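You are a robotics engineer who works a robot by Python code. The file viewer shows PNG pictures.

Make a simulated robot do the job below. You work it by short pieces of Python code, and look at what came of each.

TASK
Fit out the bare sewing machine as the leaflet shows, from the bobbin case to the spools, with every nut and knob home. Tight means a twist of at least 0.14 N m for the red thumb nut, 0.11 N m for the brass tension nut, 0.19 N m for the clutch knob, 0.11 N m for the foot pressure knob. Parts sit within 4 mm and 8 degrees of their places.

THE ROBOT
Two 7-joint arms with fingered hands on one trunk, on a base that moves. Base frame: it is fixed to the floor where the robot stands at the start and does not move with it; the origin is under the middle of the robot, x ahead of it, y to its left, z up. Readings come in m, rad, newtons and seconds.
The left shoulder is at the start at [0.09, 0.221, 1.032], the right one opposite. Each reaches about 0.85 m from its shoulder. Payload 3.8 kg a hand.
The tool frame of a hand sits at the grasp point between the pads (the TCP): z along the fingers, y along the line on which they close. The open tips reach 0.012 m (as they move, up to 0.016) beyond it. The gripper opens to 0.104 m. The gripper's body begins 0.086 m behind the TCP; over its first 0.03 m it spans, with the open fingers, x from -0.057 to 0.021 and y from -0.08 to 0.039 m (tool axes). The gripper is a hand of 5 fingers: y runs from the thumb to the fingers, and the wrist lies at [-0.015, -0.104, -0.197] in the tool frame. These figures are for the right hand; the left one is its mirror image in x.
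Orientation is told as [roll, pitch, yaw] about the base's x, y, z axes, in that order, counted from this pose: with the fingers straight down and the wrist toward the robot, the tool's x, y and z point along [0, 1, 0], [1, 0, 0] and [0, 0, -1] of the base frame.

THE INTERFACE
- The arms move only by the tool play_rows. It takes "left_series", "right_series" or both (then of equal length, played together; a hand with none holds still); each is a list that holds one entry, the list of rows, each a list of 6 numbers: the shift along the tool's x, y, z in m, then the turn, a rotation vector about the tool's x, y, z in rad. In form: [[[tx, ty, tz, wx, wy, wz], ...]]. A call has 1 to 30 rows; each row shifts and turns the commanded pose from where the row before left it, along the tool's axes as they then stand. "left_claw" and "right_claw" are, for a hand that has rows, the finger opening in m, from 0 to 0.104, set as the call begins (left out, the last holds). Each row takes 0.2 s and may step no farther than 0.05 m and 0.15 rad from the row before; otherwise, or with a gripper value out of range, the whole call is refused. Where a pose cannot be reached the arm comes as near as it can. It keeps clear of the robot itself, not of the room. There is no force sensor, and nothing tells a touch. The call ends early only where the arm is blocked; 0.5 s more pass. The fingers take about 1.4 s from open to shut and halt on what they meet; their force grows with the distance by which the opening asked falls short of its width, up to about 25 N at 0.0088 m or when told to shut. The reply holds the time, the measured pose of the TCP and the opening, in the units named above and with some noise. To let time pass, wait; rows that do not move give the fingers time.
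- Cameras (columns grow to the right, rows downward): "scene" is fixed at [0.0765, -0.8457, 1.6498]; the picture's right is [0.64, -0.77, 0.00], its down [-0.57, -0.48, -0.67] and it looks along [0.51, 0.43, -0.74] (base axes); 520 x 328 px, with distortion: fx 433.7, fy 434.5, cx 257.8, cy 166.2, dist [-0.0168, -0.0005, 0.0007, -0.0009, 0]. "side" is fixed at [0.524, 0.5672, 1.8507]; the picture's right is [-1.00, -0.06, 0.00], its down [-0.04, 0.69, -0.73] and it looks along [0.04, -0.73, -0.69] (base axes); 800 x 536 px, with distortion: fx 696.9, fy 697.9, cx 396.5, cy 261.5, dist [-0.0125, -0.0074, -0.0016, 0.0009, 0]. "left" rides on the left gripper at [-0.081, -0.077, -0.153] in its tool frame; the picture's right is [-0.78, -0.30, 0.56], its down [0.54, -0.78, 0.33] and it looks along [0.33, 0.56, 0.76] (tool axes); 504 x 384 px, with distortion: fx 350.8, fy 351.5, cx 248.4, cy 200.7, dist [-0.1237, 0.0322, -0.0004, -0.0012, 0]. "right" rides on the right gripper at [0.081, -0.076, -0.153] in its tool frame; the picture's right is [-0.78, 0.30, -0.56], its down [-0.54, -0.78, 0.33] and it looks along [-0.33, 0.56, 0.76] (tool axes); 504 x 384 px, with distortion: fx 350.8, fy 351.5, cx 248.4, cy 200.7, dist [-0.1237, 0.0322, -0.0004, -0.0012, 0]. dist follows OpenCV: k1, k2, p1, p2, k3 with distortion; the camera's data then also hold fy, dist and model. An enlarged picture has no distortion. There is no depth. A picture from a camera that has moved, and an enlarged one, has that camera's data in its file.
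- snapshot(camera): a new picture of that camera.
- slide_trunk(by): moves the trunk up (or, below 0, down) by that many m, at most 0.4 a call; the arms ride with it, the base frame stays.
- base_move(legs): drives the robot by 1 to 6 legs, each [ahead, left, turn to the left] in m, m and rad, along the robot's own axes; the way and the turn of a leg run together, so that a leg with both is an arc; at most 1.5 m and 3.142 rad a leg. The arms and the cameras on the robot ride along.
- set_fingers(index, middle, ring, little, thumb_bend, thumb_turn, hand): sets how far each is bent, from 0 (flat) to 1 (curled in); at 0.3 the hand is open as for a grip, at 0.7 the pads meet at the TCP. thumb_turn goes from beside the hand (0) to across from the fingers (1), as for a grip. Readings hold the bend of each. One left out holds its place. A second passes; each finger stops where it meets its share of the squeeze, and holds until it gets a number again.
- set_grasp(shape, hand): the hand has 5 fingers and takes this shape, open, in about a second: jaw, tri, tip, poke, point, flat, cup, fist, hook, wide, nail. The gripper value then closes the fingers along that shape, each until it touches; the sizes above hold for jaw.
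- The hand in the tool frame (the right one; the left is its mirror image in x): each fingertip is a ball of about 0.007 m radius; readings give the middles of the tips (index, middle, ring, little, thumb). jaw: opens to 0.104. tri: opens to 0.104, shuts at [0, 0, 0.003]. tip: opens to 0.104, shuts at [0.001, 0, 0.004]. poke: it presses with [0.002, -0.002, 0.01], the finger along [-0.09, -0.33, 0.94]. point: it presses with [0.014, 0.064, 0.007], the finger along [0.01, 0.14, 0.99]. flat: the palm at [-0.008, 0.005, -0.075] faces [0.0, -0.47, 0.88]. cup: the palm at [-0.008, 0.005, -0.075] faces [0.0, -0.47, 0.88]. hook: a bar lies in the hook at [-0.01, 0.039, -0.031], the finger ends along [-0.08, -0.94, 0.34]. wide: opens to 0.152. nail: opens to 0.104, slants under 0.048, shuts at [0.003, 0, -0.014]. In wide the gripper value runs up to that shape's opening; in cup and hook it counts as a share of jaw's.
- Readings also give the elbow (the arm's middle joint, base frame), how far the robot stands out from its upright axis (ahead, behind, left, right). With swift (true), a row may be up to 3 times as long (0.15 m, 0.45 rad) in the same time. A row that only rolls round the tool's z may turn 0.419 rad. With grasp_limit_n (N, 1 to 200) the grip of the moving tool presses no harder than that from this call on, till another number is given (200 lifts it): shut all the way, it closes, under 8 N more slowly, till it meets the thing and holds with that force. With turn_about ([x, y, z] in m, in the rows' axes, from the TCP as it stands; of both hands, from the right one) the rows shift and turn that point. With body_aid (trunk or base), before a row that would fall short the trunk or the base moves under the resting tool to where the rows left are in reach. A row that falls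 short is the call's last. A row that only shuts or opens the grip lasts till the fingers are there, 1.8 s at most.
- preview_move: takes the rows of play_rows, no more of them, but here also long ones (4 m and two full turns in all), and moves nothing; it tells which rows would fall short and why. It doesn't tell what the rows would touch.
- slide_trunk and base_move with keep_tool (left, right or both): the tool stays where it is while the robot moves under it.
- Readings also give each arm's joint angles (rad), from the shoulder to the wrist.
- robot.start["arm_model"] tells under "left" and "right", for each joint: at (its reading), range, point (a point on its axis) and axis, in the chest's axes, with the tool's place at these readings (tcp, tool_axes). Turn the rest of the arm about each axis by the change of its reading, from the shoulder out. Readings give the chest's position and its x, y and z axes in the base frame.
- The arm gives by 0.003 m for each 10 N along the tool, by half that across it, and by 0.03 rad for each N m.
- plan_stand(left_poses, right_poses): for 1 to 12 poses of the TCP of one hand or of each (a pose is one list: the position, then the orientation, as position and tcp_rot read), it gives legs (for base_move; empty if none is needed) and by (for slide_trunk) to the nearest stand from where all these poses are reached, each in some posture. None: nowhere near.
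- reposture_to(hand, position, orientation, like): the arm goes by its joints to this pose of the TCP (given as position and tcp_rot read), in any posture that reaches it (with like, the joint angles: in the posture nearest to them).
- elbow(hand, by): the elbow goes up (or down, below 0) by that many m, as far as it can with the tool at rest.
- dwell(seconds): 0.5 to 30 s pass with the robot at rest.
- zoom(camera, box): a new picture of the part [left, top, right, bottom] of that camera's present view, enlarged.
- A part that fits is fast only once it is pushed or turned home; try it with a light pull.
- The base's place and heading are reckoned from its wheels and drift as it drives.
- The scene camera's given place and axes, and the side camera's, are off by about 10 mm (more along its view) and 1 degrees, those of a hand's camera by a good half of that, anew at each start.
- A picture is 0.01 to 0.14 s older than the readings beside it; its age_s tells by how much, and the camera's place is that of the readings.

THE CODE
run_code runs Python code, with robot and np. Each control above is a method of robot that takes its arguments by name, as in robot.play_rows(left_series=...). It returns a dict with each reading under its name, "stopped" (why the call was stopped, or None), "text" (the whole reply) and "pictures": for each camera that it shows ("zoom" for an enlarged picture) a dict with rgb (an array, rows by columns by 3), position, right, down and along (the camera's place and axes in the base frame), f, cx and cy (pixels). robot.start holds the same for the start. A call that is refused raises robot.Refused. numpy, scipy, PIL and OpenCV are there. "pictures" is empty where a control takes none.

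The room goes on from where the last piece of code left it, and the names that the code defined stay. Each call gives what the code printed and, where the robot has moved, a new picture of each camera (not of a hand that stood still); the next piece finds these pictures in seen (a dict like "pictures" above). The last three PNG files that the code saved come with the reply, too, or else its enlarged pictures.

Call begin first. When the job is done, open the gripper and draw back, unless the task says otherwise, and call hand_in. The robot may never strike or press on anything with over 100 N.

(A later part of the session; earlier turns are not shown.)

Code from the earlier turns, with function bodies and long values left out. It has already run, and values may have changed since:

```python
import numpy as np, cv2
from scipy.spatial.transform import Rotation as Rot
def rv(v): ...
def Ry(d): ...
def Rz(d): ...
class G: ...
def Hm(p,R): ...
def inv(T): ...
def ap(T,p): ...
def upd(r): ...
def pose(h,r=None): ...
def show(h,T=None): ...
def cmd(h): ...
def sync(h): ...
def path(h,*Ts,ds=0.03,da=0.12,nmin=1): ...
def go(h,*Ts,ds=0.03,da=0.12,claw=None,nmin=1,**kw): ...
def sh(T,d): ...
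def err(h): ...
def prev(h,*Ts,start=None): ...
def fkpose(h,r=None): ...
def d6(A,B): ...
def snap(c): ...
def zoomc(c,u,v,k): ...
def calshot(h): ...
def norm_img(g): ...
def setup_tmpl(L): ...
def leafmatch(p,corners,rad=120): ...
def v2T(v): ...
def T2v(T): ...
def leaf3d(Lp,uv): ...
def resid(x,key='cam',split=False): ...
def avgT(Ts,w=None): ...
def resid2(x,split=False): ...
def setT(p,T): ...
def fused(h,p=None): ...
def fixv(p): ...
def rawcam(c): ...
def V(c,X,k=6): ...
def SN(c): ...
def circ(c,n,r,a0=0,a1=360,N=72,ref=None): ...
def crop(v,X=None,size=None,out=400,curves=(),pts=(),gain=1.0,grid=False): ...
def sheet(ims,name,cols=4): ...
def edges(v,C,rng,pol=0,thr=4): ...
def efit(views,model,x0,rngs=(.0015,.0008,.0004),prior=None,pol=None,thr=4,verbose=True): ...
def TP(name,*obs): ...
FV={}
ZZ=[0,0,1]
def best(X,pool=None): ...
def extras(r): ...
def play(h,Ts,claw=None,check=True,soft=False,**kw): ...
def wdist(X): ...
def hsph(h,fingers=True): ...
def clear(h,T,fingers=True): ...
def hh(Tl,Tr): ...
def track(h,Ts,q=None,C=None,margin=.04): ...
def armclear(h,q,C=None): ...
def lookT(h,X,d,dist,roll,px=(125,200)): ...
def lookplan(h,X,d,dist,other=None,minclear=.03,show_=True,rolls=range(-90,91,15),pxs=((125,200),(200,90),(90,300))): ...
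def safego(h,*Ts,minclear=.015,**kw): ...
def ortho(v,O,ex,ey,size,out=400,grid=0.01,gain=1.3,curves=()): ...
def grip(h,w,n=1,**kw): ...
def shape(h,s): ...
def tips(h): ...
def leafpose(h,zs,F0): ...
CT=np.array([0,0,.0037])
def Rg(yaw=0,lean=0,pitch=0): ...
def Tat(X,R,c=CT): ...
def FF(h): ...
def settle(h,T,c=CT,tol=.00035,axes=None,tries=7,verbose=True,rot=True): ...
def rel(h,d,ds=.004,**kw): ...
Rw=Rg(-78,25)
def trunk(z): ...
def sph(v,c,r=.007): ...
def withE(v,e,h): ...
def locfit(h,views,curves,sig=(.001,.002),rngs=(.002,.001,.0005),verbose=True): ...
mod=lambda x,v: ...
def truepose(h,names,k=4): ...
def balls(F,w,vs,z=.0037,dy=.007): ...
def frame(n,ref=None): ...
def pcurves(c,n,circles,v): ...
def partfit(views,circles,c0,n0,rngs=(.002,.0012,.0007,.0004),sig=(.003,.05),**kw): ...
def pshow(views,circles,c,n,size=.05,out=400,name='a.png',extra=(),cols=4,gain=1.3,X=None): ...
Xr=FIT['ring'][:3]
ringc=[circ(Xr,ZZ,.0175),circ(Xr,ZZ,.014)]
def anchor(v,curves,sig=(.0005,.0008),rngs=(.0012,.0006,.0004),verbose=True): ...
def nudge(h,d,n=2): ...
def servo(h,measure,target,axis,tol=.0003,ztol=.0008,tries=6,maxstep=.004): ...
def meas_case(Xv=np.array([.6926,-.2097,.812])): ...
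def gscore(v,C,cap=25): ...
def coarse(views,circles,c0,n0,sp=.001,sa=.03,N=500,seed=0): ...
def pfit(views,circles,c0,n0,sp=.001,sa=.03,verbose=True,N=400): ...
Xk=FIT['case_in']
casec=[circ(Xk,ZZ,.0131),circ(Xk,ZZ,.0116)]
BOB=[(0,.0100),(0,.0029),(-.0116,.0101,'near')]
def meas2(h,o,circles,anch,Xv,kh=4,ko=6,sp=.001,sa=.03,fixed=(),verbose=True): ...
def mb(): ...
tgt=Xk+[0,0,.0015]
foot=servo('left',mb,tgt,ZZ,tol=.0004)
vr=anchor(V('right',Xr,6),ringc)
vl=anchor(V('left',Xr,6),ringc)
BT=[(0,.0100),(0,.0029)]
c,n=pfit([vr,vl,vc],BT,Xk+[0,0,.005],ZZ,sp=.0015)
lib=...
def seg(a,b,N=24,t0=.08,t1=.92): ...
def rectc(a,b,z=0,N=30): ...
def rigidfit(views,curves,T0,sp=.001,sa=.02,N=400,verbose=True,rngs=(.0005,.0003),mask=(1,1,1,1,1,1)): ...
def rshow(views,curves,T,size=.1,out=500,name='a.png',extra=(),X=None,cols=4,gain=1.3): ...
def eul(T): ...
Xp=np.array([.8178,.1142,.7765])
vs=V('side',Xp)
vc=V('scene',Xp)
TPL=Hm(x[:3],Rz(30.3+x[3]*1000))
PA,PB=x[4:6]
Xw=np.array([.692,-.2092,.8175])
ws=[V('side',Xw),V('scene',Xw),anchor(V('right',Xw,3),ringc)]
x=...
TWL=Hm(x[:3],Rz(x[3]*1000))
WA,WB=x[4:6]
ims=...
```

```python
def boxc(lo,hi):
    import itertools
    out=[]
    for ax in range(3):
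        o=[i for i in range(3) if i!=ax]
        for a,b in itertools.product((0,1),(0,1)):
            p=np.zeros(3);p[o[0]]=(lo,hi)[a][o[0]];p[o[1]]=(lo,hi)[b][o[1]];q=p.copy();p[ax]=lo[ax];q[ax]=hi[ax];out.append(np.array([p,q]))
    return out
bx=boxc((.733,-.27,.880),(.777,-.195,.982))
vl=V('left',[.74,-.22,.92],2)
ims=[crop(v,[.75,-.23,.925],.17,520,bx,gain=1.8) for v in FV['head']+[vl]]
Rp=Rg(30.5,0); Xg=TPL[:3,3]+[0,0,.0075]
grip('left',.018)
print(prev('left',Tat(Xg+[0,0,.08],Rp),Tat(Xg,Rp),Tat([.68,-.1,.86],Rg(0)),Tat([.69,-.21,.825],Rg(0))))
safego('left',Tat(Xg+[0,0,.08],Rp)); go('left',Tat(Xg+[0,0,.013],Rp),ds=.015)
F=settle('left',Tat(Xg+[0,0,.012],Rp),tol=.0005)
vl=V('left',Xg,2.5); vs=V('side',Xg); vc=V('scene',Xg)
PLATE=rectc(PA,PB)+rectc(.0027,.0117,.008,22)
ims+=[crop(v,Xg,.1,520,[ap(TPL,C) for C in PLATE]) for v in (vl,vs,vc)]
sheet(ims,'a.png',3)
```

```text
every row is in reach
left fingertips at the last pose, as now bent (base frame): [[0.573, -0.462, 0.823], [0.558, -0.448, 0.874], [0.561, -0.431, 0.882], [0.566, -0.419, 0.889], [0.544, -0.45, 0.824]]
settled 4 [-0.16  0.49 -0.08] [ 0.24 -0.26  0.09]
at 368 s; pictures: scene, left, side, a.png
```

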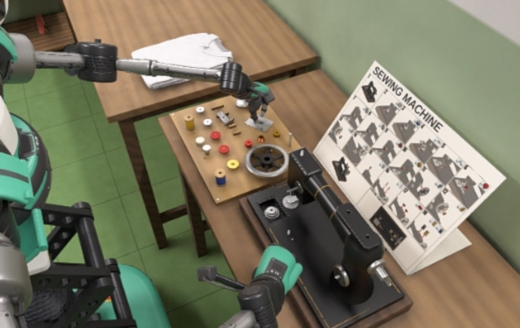

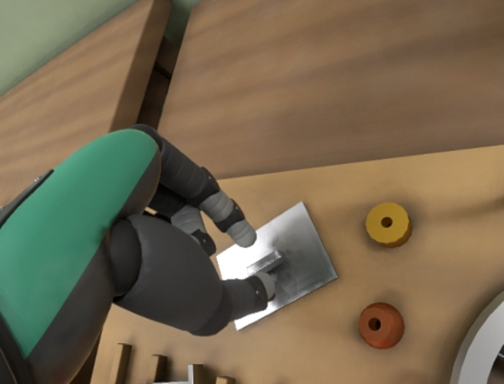

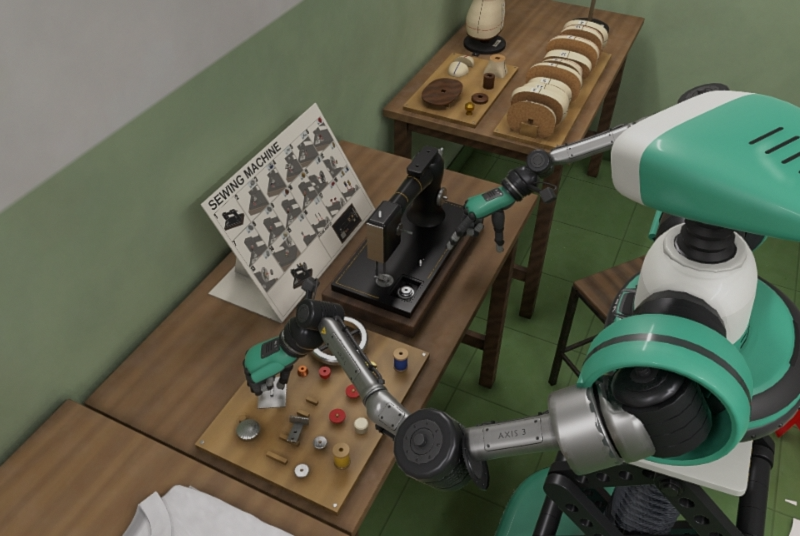

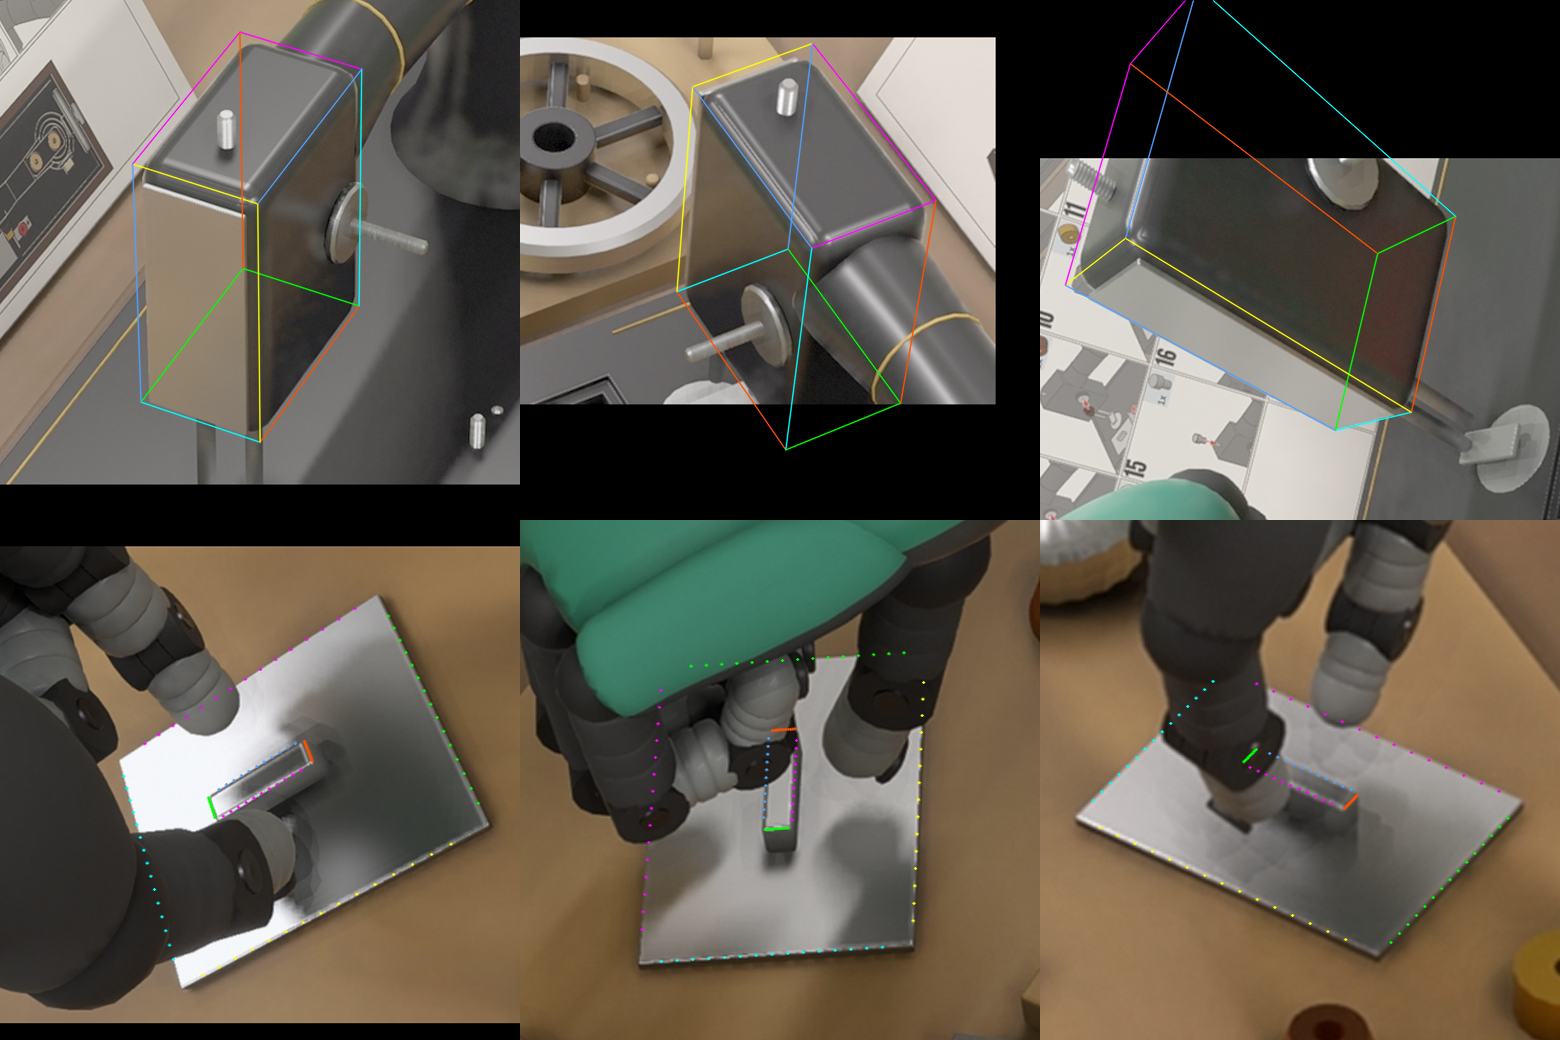

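```python
rel('left',[0,0,-.010],ds=.005)
F=settle('left',Tat(Xg+[0,0,.0015],Rp),tol=.0005)
rel('left',[0,0,-.0022],ds=.001); print(ap(FF('left'),CT)-Xg,tips('left')[::4])
r=grip('left',0.0,grasp_limit_n=5); print(r['left_grip_width'],tips('left')[::4])
ims=[crop(V('left',Xg,4),Xg,.06,400)]
rel('left',[0,0,.008],ds=.002); print(G.r['left_grip_width'],tips('left')[::4])
upd(robot.dwell(seconds=2)); print(G.r['left_grip_width'])
vl=V('left',Xg,2.5); vs=V('side',Xg); vc=V('scene',Xg)
T=rigidfit([vl,vs,vc],PLATE,sh(TPL,[0,0,.006]),sp=.0015,sa=.04); print(T[:3,3],eul(T))
ims+=[crop(V('left',Xg+[0,0,.006],4),Xg+[0,0,.006],.06,400)]+[crop(v,Xg,.1,400,[ap(T,C) for C in PLATE]) for v in (vl,vs,vc)]
sheet(ims,'a.png',3)
```

```text
settled 6 [-0.45 -0.39 -0.41] [ 0.21 -0.26  0.1 ]
[0.0003 0.0002 0.0013] [[-0.6, 15.3, 3.9], [-0.1, -17.1, 1.9]]
0.0002 [[-0.7, 9.0, 4.8], [0.6, -8.8, 3.4]]
0.0015 [[-1.3, 8.9, 3.7], [0.0, -9.1, 3.6]]
0.0015
  fit [-0.      0.0002  0.0002  0.0002 -0.0002  0.0001] [(52, 114, 0.17), (70, 151, 0.16), (87, 146, 0.1)]
[0.8169 0.1144 0.7798] [ 0.27 -1.76 29.2 ]
at 387 s; pictures: scene, left, side, a.png
```

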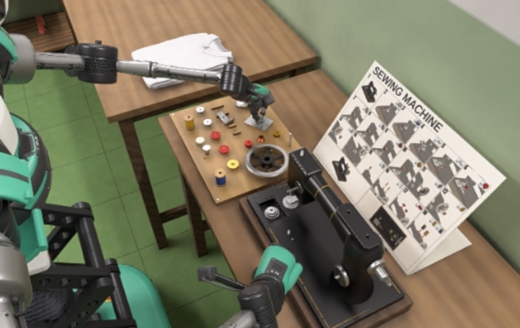

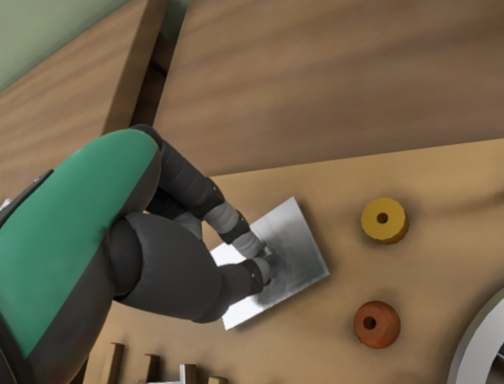

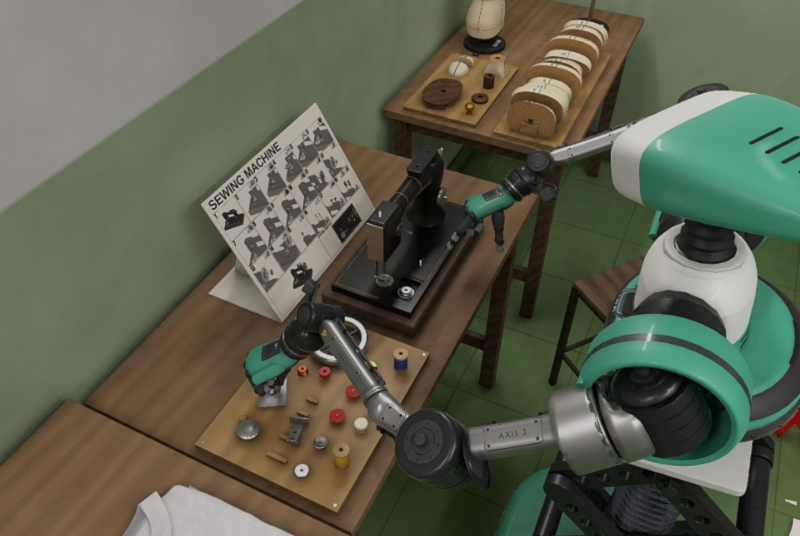

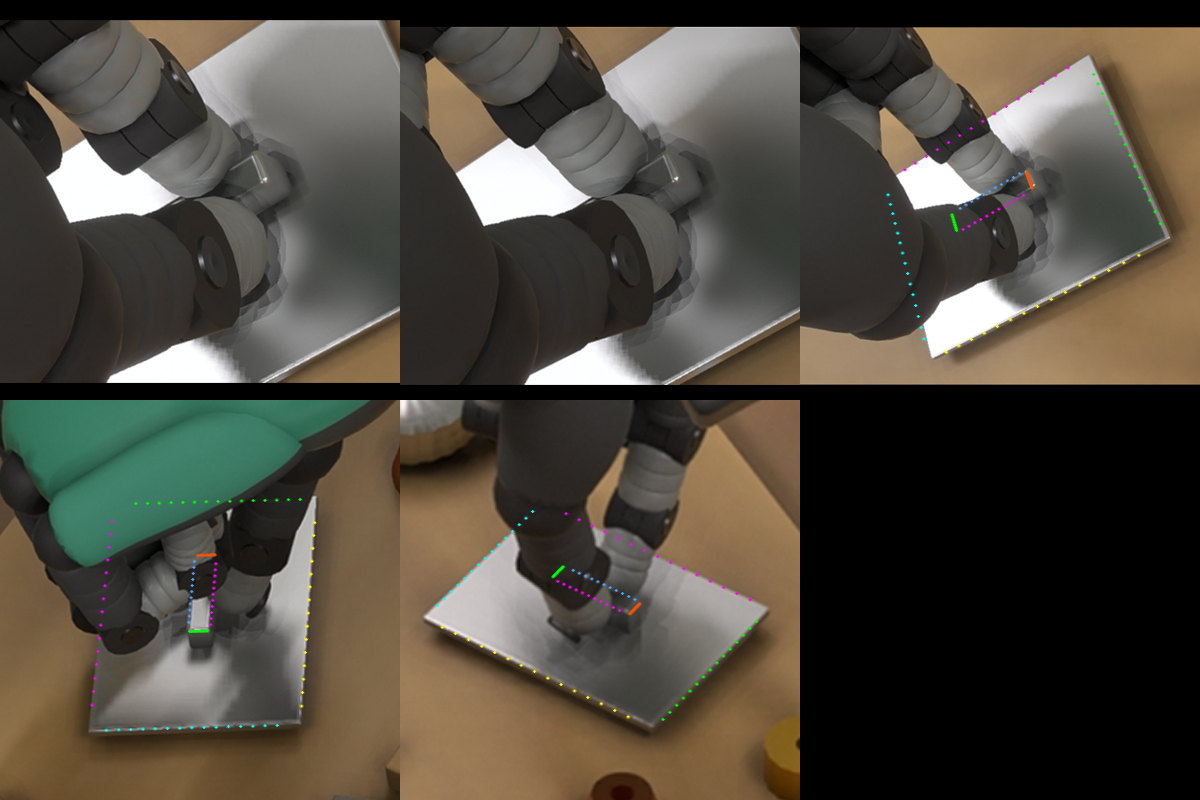

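```python
v0=V('left',Xg+[0,0,.004],4)
upd(robot.dwell(seconds=8)); print(G.r['left_grip_width'])
v1=V('left',Xg+[0,0,.004],4)
vl=V('left',Xg,2.5); vs=V('side',Xg); vc=V('scene',Xg)
PLo=rectc(PA+.0001,PB+.0001,-.0002)
def PLF(v,T):
    p=ap(inv(T),v['position']); out=[]
    top=rectc(PA,PB,0); bot=rectc(PA+.0001,PB+.0001,-.0019)
    for i,nrm in enumerate([(0,-1),(1,0),(0,1),(-1,0)]):
        out.append(bot[i] if (p[0]*nrm[0]+p[1]*nrm[1])>(PB if nrm[1] else PA) else top[i])
    return out+rectc(.0027,.0117,.008,22)
T=rigidfit([vl,vs,vc],PLF,T,sp=.001,sa=.03); print(T[:3,3],eul(T))
G.Th=inv(vl['F'])@T; print(G.Th)
sheet([crop(v,Xg+[0,0,.004],.06,400) for v in (v0,v1)]+[crop(v,Xg,.1,400,[ap(T,C) for C in PLF(v,T)]) for v in (vl,vs,vc)],'a.png',3)
Te=Hm([.6925,-.2097,.828],np.eye(3))@inv(G.Th)
print(show('left',Te),hh(Te,cmd('right')),clear('left',Te,False))
```

```text
0.0005
  fit [-0.0001  0.0001 -0.0003  0.0002  0.0004  0.    ] [(61, 99, 0.11), (55, 139, 0.22), (60, 144, 0.25)]
[0.8168 0.1142 0.7781] [-0.8  -0.03 28.84]
[[-0.0302  0.9994  0.0153  0.0016]
 [ 0.9995  0.0301  0.0061 -0.0013]
 [ 0.0056  0.0155 -0.9999  0.0144]
 [ 0.      0.      0.      1.    ]]
left p=[ 0.6937 -0.2115  0.8424] rpy=[ 0.9 -0.3  1.7] w=0.0005 q=[ 1.11  0.38 -1.1   1.11  0.38 -1.27  1.25] 0.06587362250131519 -0.0004347226697647248
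at 399 s; pictures: scene, side, a.png
```

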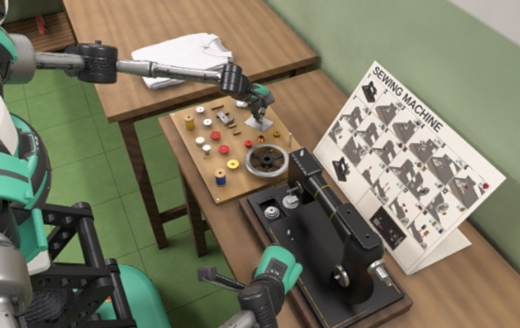

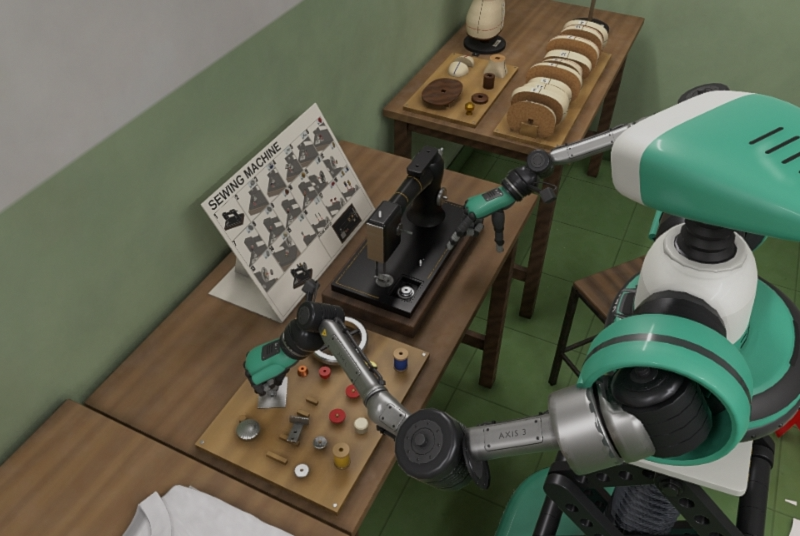

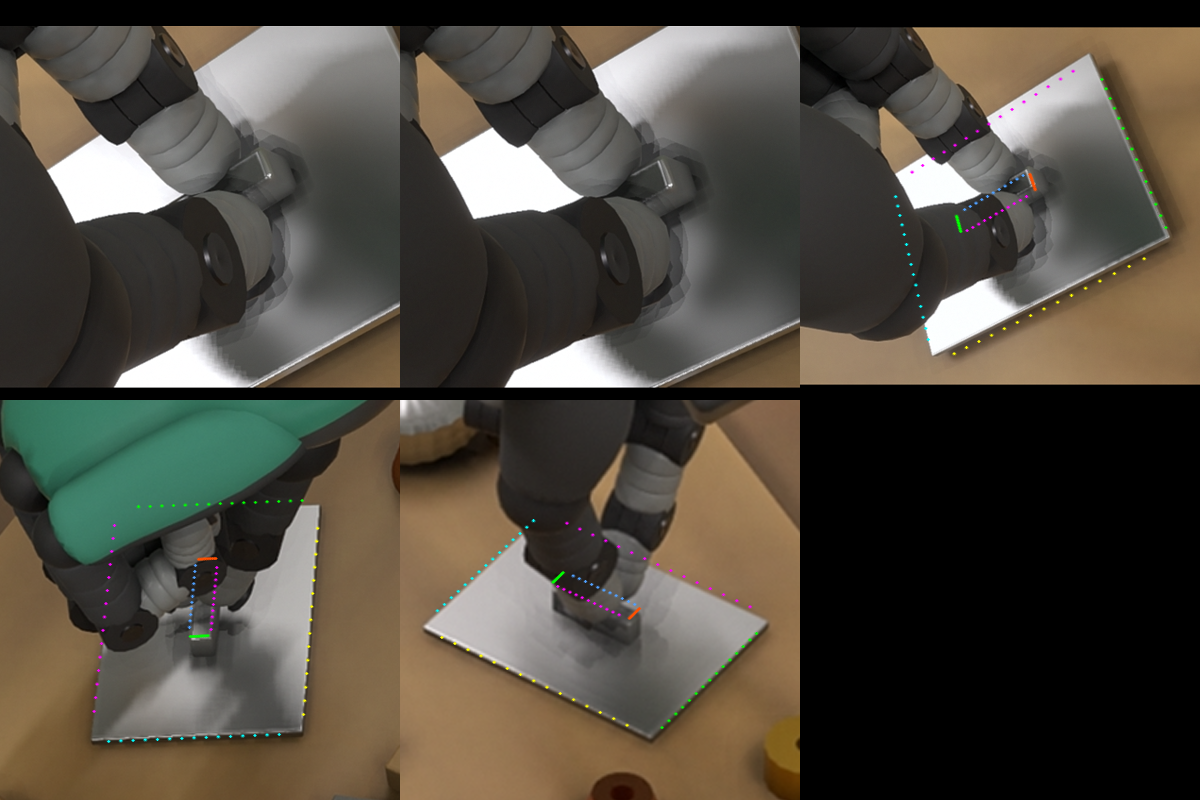

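```python
vl=V('left',Xg,2.5); vs=V('side',Xg); vc=V('scene',Xg)
ims=[crop(v,Xg,.07,400) for v in (vl,vs,vc)]
grip('left',.02); rel('left',[0,0,.03],ds=.01)
shape('left','nail'); grip('left',.018); print(tips('left'),G.r['left_grip_width'])
vl=V('left',Xg,2.5); vs=V('side',Xg); vc=V('scene',Xg)
TPL=rigidfit([vs,vc],PLF,TPL,sp=.001,sa=.03,mask=(1,1,.1,0,0,1)); print(TPL[:3,3],eul(TPL))
ims+=[crop(v,Xg+[0,0,.02],.12,400,[ap(TPL,C) for C in PLF(v,TPL)]) for v in (vl,vs,vc)]
sheet(ims,'a.png',3)
```

```text
[[-3.0, 16.9, -13.3], [8.0, -4.2, -48.1], [25.4, -7.0, -55.9], [36.1, -8.1, -62.0], [-1.1, -16.4, -14.6]] 0.0181
  fit [ 0.0003 -0.0003 -0.0002 -0.      0.     -0.0002] [(110, 196, 0.1), (66, 200, 0.56)]
[0.8168 0.1144 0.7763] [-0.    0.   28.82]
at 410 s; pictures: scene, left, side, a.png
```

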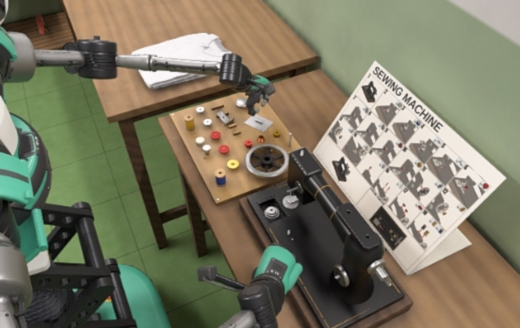

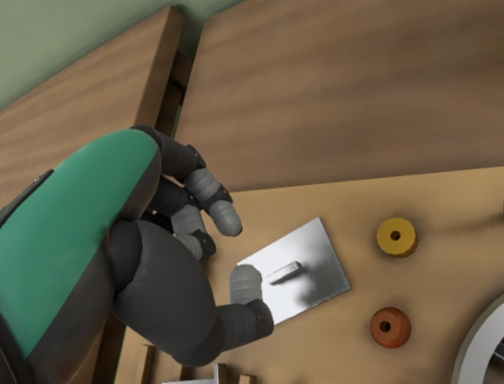

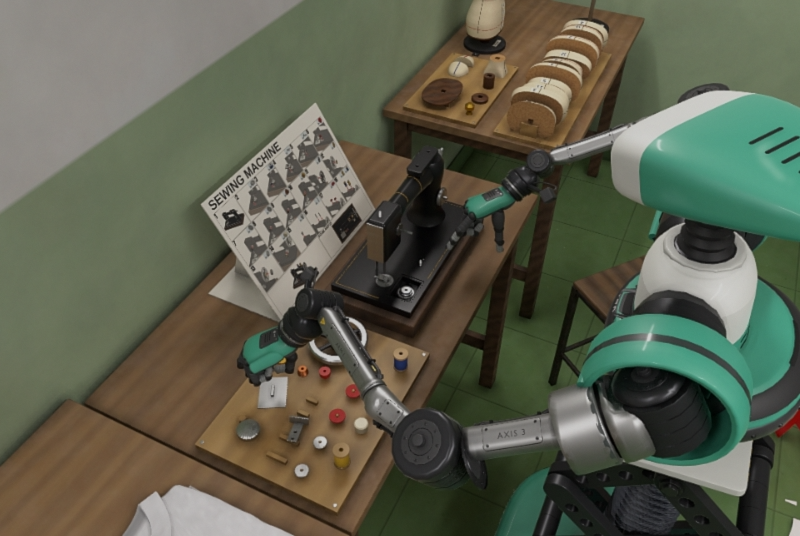

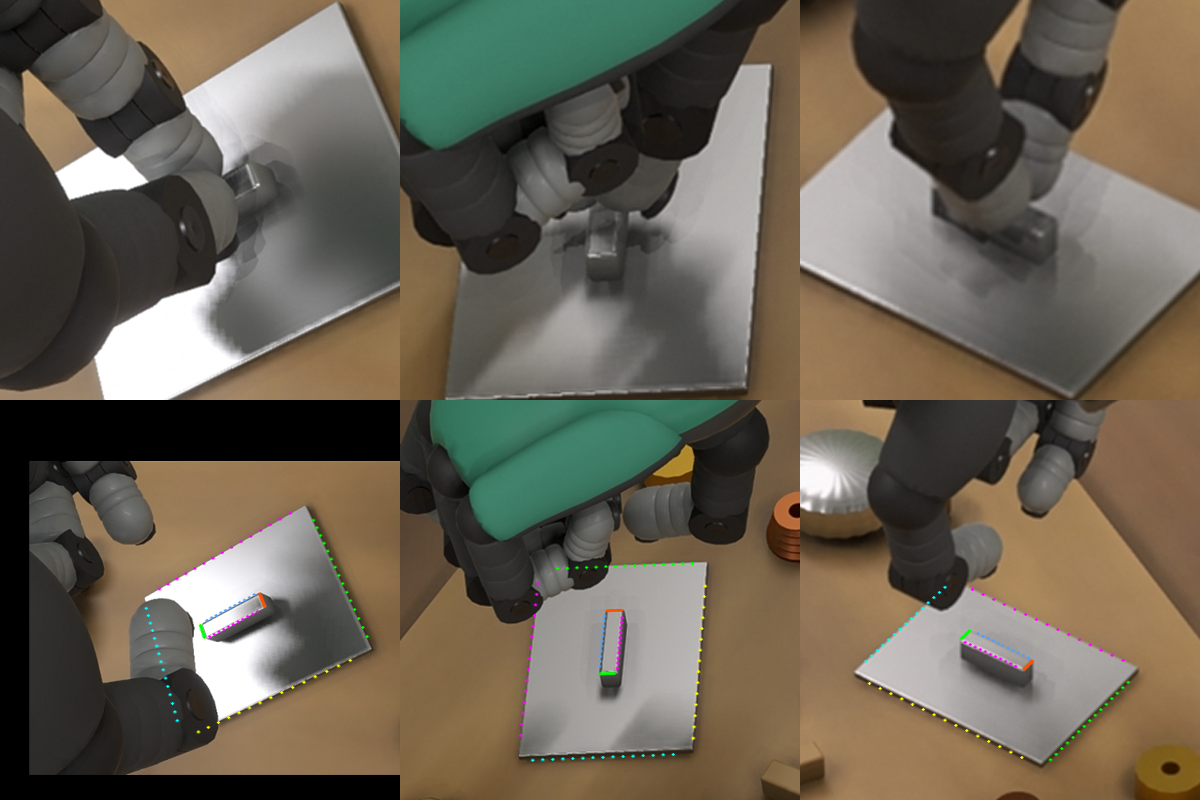

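```python
def PLF(v,T):
    p=ap(inv(T),v['position']); out=[]
    top=rectc(PA,PB,0); bot=rectc(PA,PB,-.0012)
    for i,nrm in enumerate([(0,-1),(1,0),(0,1),(-1,0)]):
        out.append(bot[i] if (p[0]*nrm[0]+p[1]*nrm[1])>(PB if nrm[1] else PA) else top[i])
    return out+rectc(.0027,.0117,.008,22)
CN=np.array([-.0027,0,-.0143])
Rp=Rg(28.8,0); Xg=TPL[:3,3]+[0,0,.0085]
go('left',Tat(Xg+[0,0,.006],Rp,CN),ds=.01)
F=settle('left',Tat(Xg+[0,0,.004],Rp,CN),c=CN,tol=.0005)
for k in range(3):
    rel('left',[0,0,-.002],ds=.001); print(ap(FF('left'),CN)-Xg,tips('left')[::4])
ims=[crop(V('left',Xg,4),Xg,.06,400)]
r=grip('left',0.0,grasp_limit_n=5); print(r['left_grip_width'],tips('left')[::4])
ims+=[crop(V('left',Xg,4),Xg,.06,400)]
rel('left',[0,0,.008],ds=.008); print(G.r['left_grip_width'],tips('left')[::4])
vl=V('left',Xg,2.5); vs=V('side',Xg); vc=V('scene',Xg)
T=rigidfit([vl,vs,vc],PLF,sh(TPL,[0,0,.004]),sp=.002,sa=.04); print(T[:3,3],eul(T))
ims+=[crop(V('left',Xg+[0,0,.006],4),Xg+[0,0,.006],.06,400)]+[crop(v,Xg,.1,400,[ap(T,C) for C in PLF(v,T)]) for v in (vl,vs,vc)]
sheet(ims,'a.png',3)
```

```text
settled 6 [0.24 0.49 0.43] [0.35 0.04 0.06]
[0.0006 0.001  0.0031] [[-3.0, 16.9, -13.3], [-1.1, -16.4, -14.6]]
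[0.0004 0.0016 0.0018] [[-3.0, 16.9, -13.3], [-1.1, -16.4, -14.6]]
[-0.0004  0.0007 -0.0011] [[-3.0, 16.9, -13.3], [-1.1, -16.4, -14.6]]
0.0052 [[-4.5, 7.8, -14.5], [-2.1, -11.7, -15.0]]
0.0017 [[-4.2, 5.8, -12.5], [-3.7, -11.4, -15.0]]
  fit [-0.0002  0.0008  0.0001  0.0014  0.0004  0.0004] [(88, 129, 0.03), (26, 90, 0.26), (60, 154, 0.25)]
[0.8142 0.1115 0.7831] [-0.17  3.92 25.53]
at 430 s; pictures: scene, left, side, a.png
```

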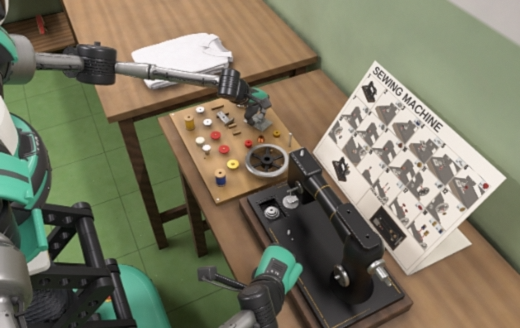

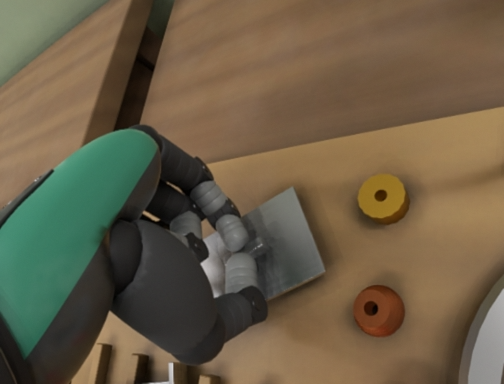

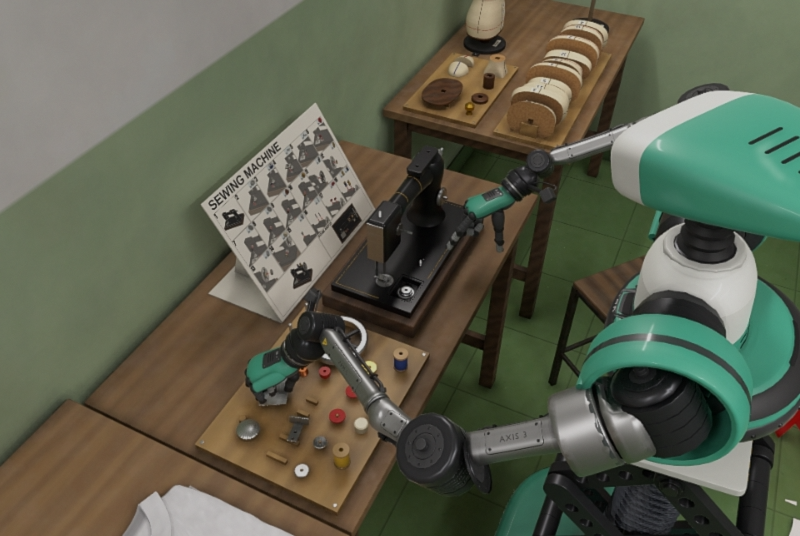

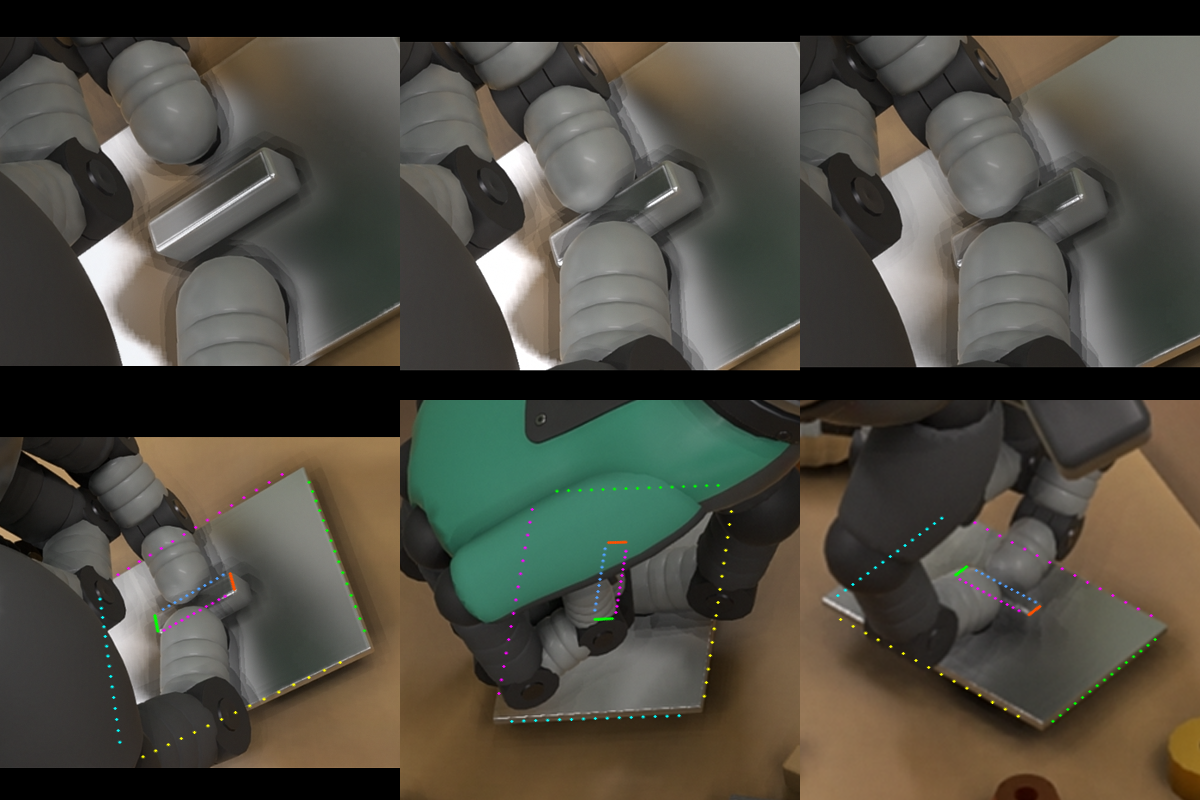

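```python
ims=[]
for k in range(4):
    go('left',sh(cmd('left'),[-.004,.006,0]),sh(cmd('left'),[0,0,0]),ds=.004)
    upd(robot.dwell(seconds=4)); print(G.r['left_grip_width'],tips('left')[::4])
    c0=ap(pose('left'),CN)-[0,0,.002]
    ims.append(crop(V('left',c0,3),c0,.08,400))
sheet(ims,'a.png',4)
```

```text
0.0017 [[-4.2, 5.8, -12.5], [-3.7, -11.4, -15.0]]
0.0017 [[-4.2, 5.8, -12.5], [-3.7, -11.4, -15.0]]
0.0017 [[-4.2, 5.8, -12.5], [-3.7, -11.4, -15.0]]
0.0017 [[-4.2, 5.8, -12.5], [-3.7, -11.4, -15.0]]
at 456 s; pictures: scene, side, a.png
```

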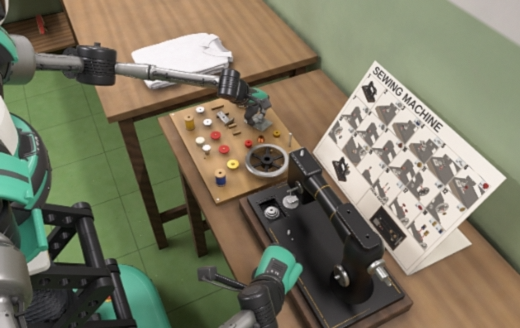

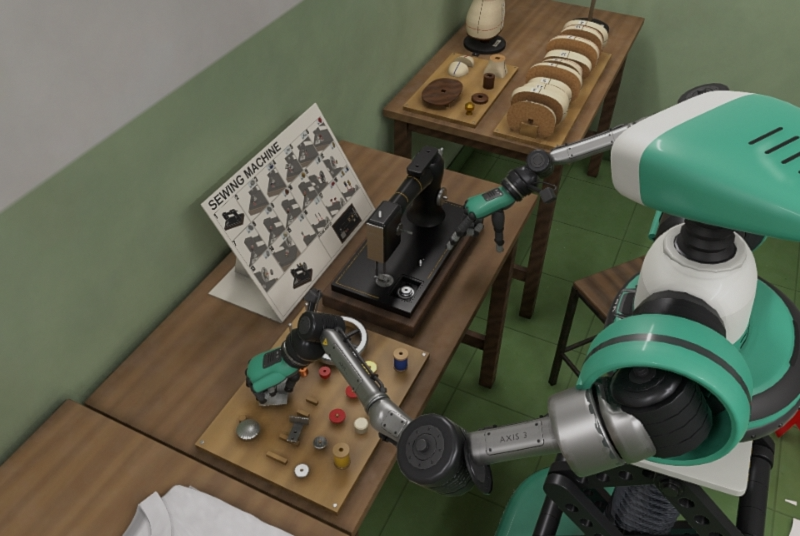

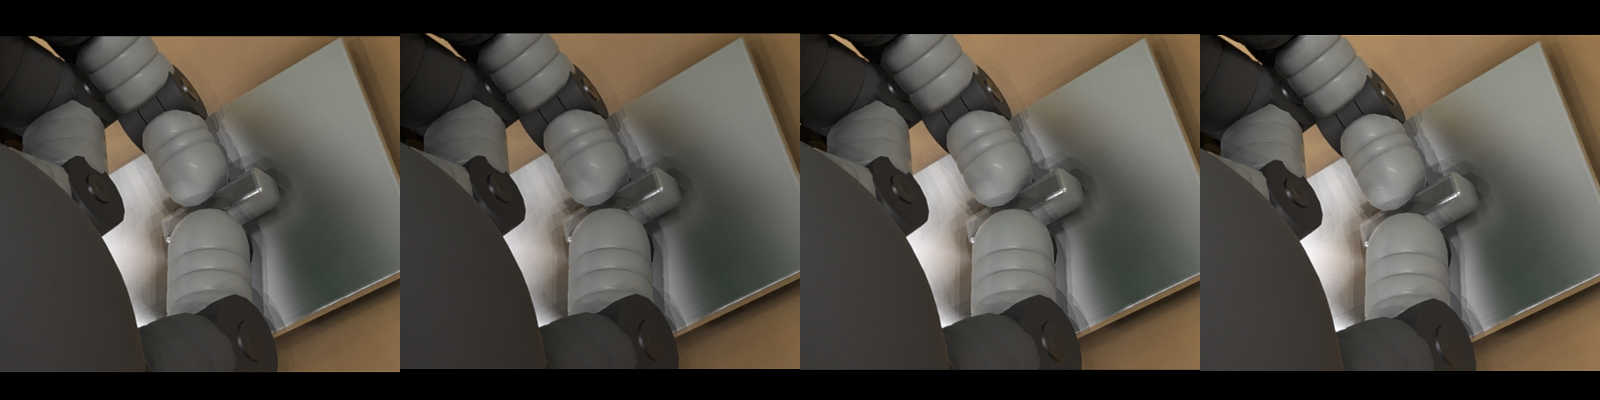

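```python
c0=T[:3,3]
vl=V('left',c0,2.5); vs=V('side',c0); vc=V('scene',c0)
T=rigidfit([vl,vs,vc],PLF,T,sp=.001,sa=.02); print(T[:3,3],eul(T)); G.Th=inv(vl['F'])@T; print(G.Th[:3,3])
def Tp(x,y,z,yaw=0,pit=0): return Hm([x,y,z],Rz(yaw)@Ry(pit))@inv(G.Th)
way=[Tp(.812,.11,.812,25),Tp(.74,.03,.818,12),Tp(.685,-.09,.832,0),Tp(.677,-.2097,.829,0)]
print(show('left',way[-1]),hh(way[-1],cmd('right')),min(clear('left',t,False) for t in path('left',*way)))
go('left',way[0],ds=.008); go('left',*way[1:],ds=.015,da=.06); print(G.r['left_grip_width'])
c0=np.array([.68,-.2097,.825])
vl=V('left',c0,2.2); vr=V('right',c0,3); vc=V('scene',c0); vs=V('side',c0)
T=rigidfit([vl,vr],PLF,vl['F']@G.Th,sp=.001,sa=.02); print(T[:3,3],eul(T))
wellc=[ap(TWL,C) for C in rectc(.0263,.0355,.0004)]
rshow([vl,vr,vc,vs],PLF,T,.13,600,extra=wellc,cols=2)
```

```text
fit [-0.0002  0.0002 -0.0003  0.0004 -0.0003  0.    ] [(92, 126, 0.08), (30, 90, 0.25), (60, 162, 0.24)]
[0.8132 0.1114 0.7826] [ 0.9   2.4  26.14]
[-0.0046 -0.0045 -0.0062]
left p=[ 0.6816 -0.2049  0.823 ] rpy=[-0.7 -2.5  2.8] w=0.0017 q=[ 1.08  0.39 -1.1   1.1   0.37 -1.23  1.23] 0.05847563689872819 0.014207254418078703
0.0017
  fit [ 0.0001  0.0005 -0.0001  0.0001  0.0003  0.0001] [(81, 141, 0.08), (79, 162, 0.16)]
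[ 0.6777 -0.2091  0.8277] [1.06 0.84 0.05]
at 470 s; pictures: scene, left, side, a.png
```

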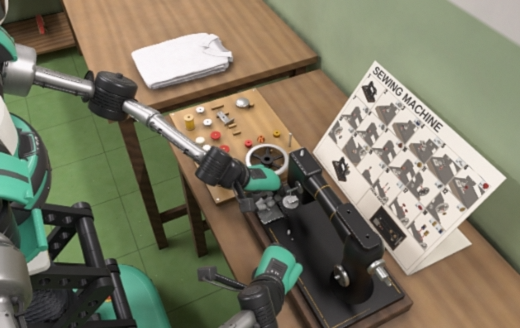

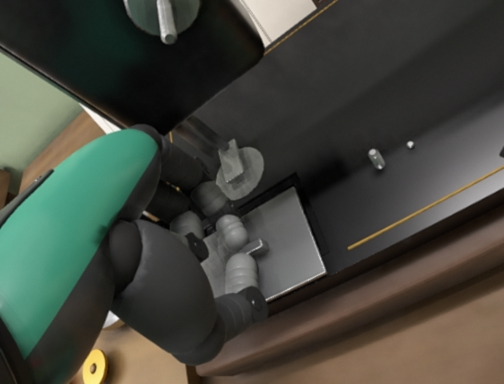

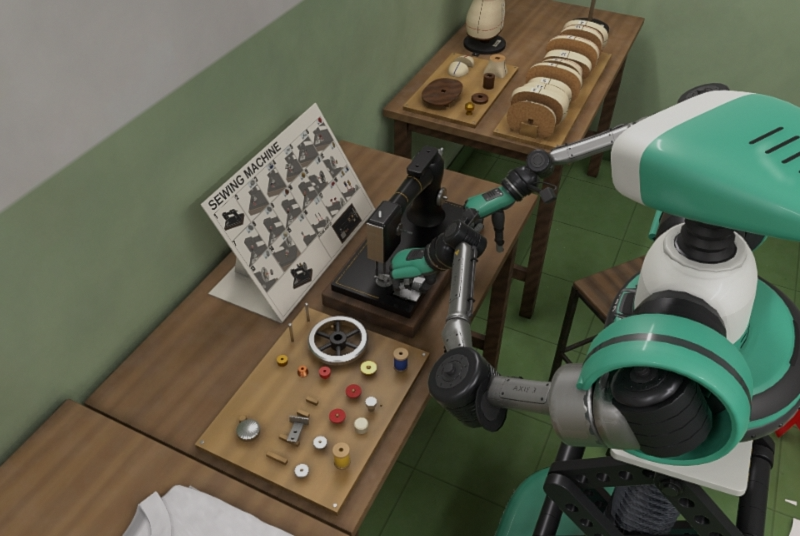

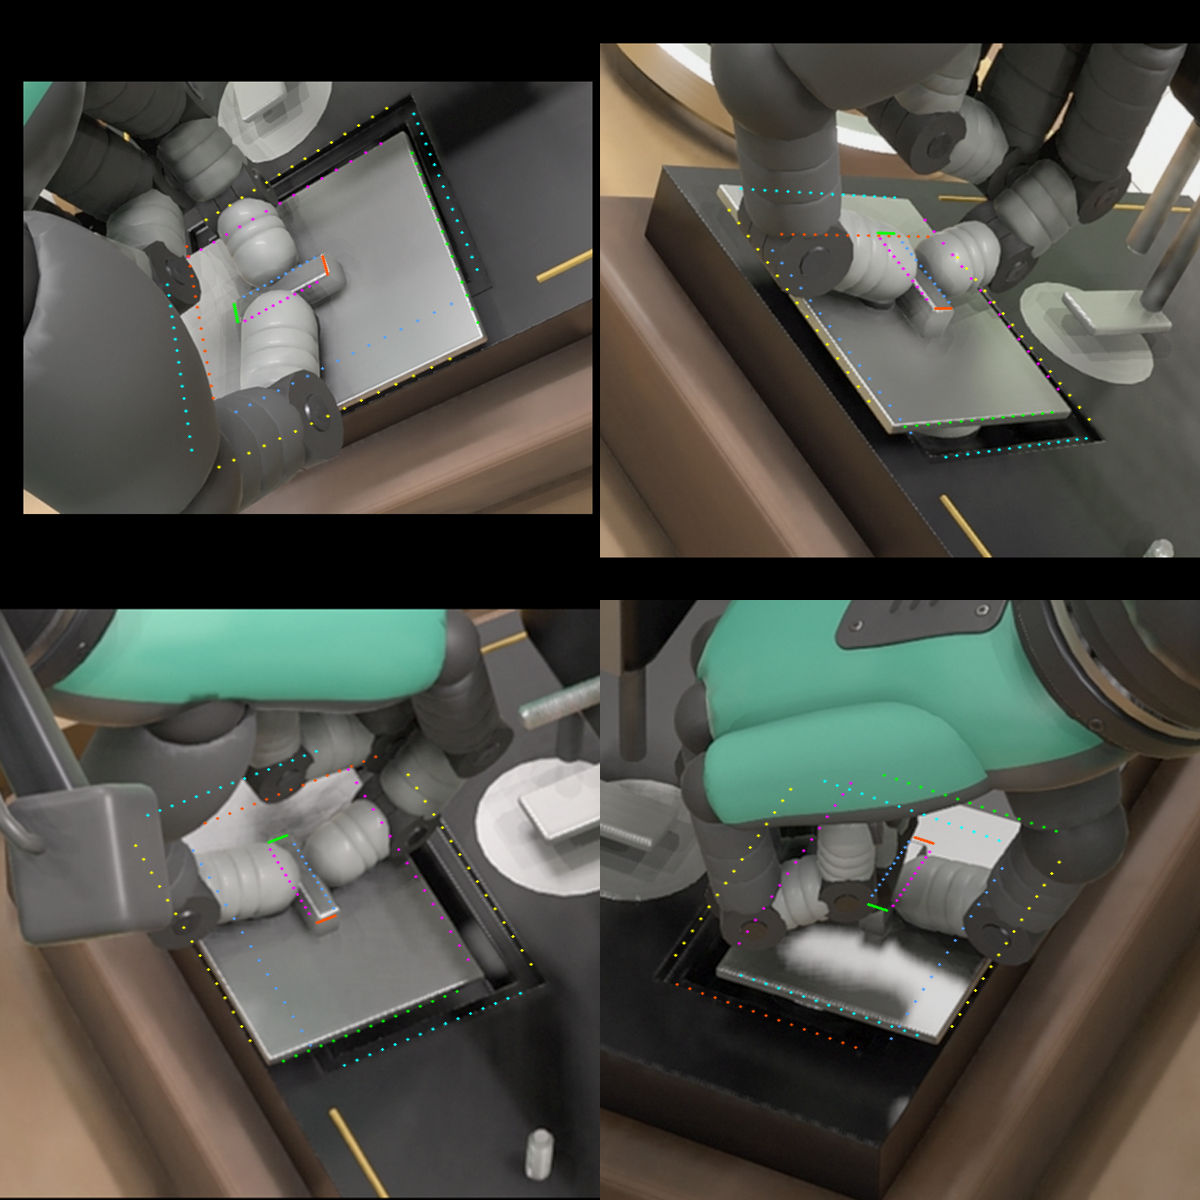

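```python
def PLF(v,T):
    p=ap(inv(T),v['position']); out=[]
    top=rectc(PA+.0001,PB+.0001,-.0001); bot=rectc(PA+.0001,PB+.0001,-.0017)
    for i,nrm in enumerate([(0,-1),(1,0),(0,1),(-1,0)]):
        out.append(top[i])
        if (p[0]*nrm[0]+p[1]*nrm[1])>(PB if nrm[1] else PA): out.append(bot[i])
    return out+rectc(.0027,.0117,.008,22)
T=rigidfit([vl,vr,vc,vs],PLF,T,sp=.001,sa=.02,N=800); print(T[:3,3],eul(T))
ims=[crop(v,T[:3,3],.1,520,[ap(T,C) for C in PLF(v,T)],gain=1.3) for v in (vl,vr,vc,vs)]
v2=V('right',[.72,-.212,.87],2.5); v3=V('side',[.72,-.19,.88])
ims+=[crop(v2,[.72,-.212,.87],.14,520,bx,gain=2),crop(v3,[.72,-.19,.88],.14,520,bx,gain=2)]
sheet(ims,'a.png',3)
```

```text
fit [ 0.0002 -0.0002 -0.     -0.0002 -0.0002 -0.0002] [(106, 185, 0.12), (115, 193, 0.1), (31, 139, 0.4), (63, 173, 0.26)]
[ 0.6788 -0.209   0.8266] [1.37 1.5  0.22]
at 472 s; pictures: a.png
```

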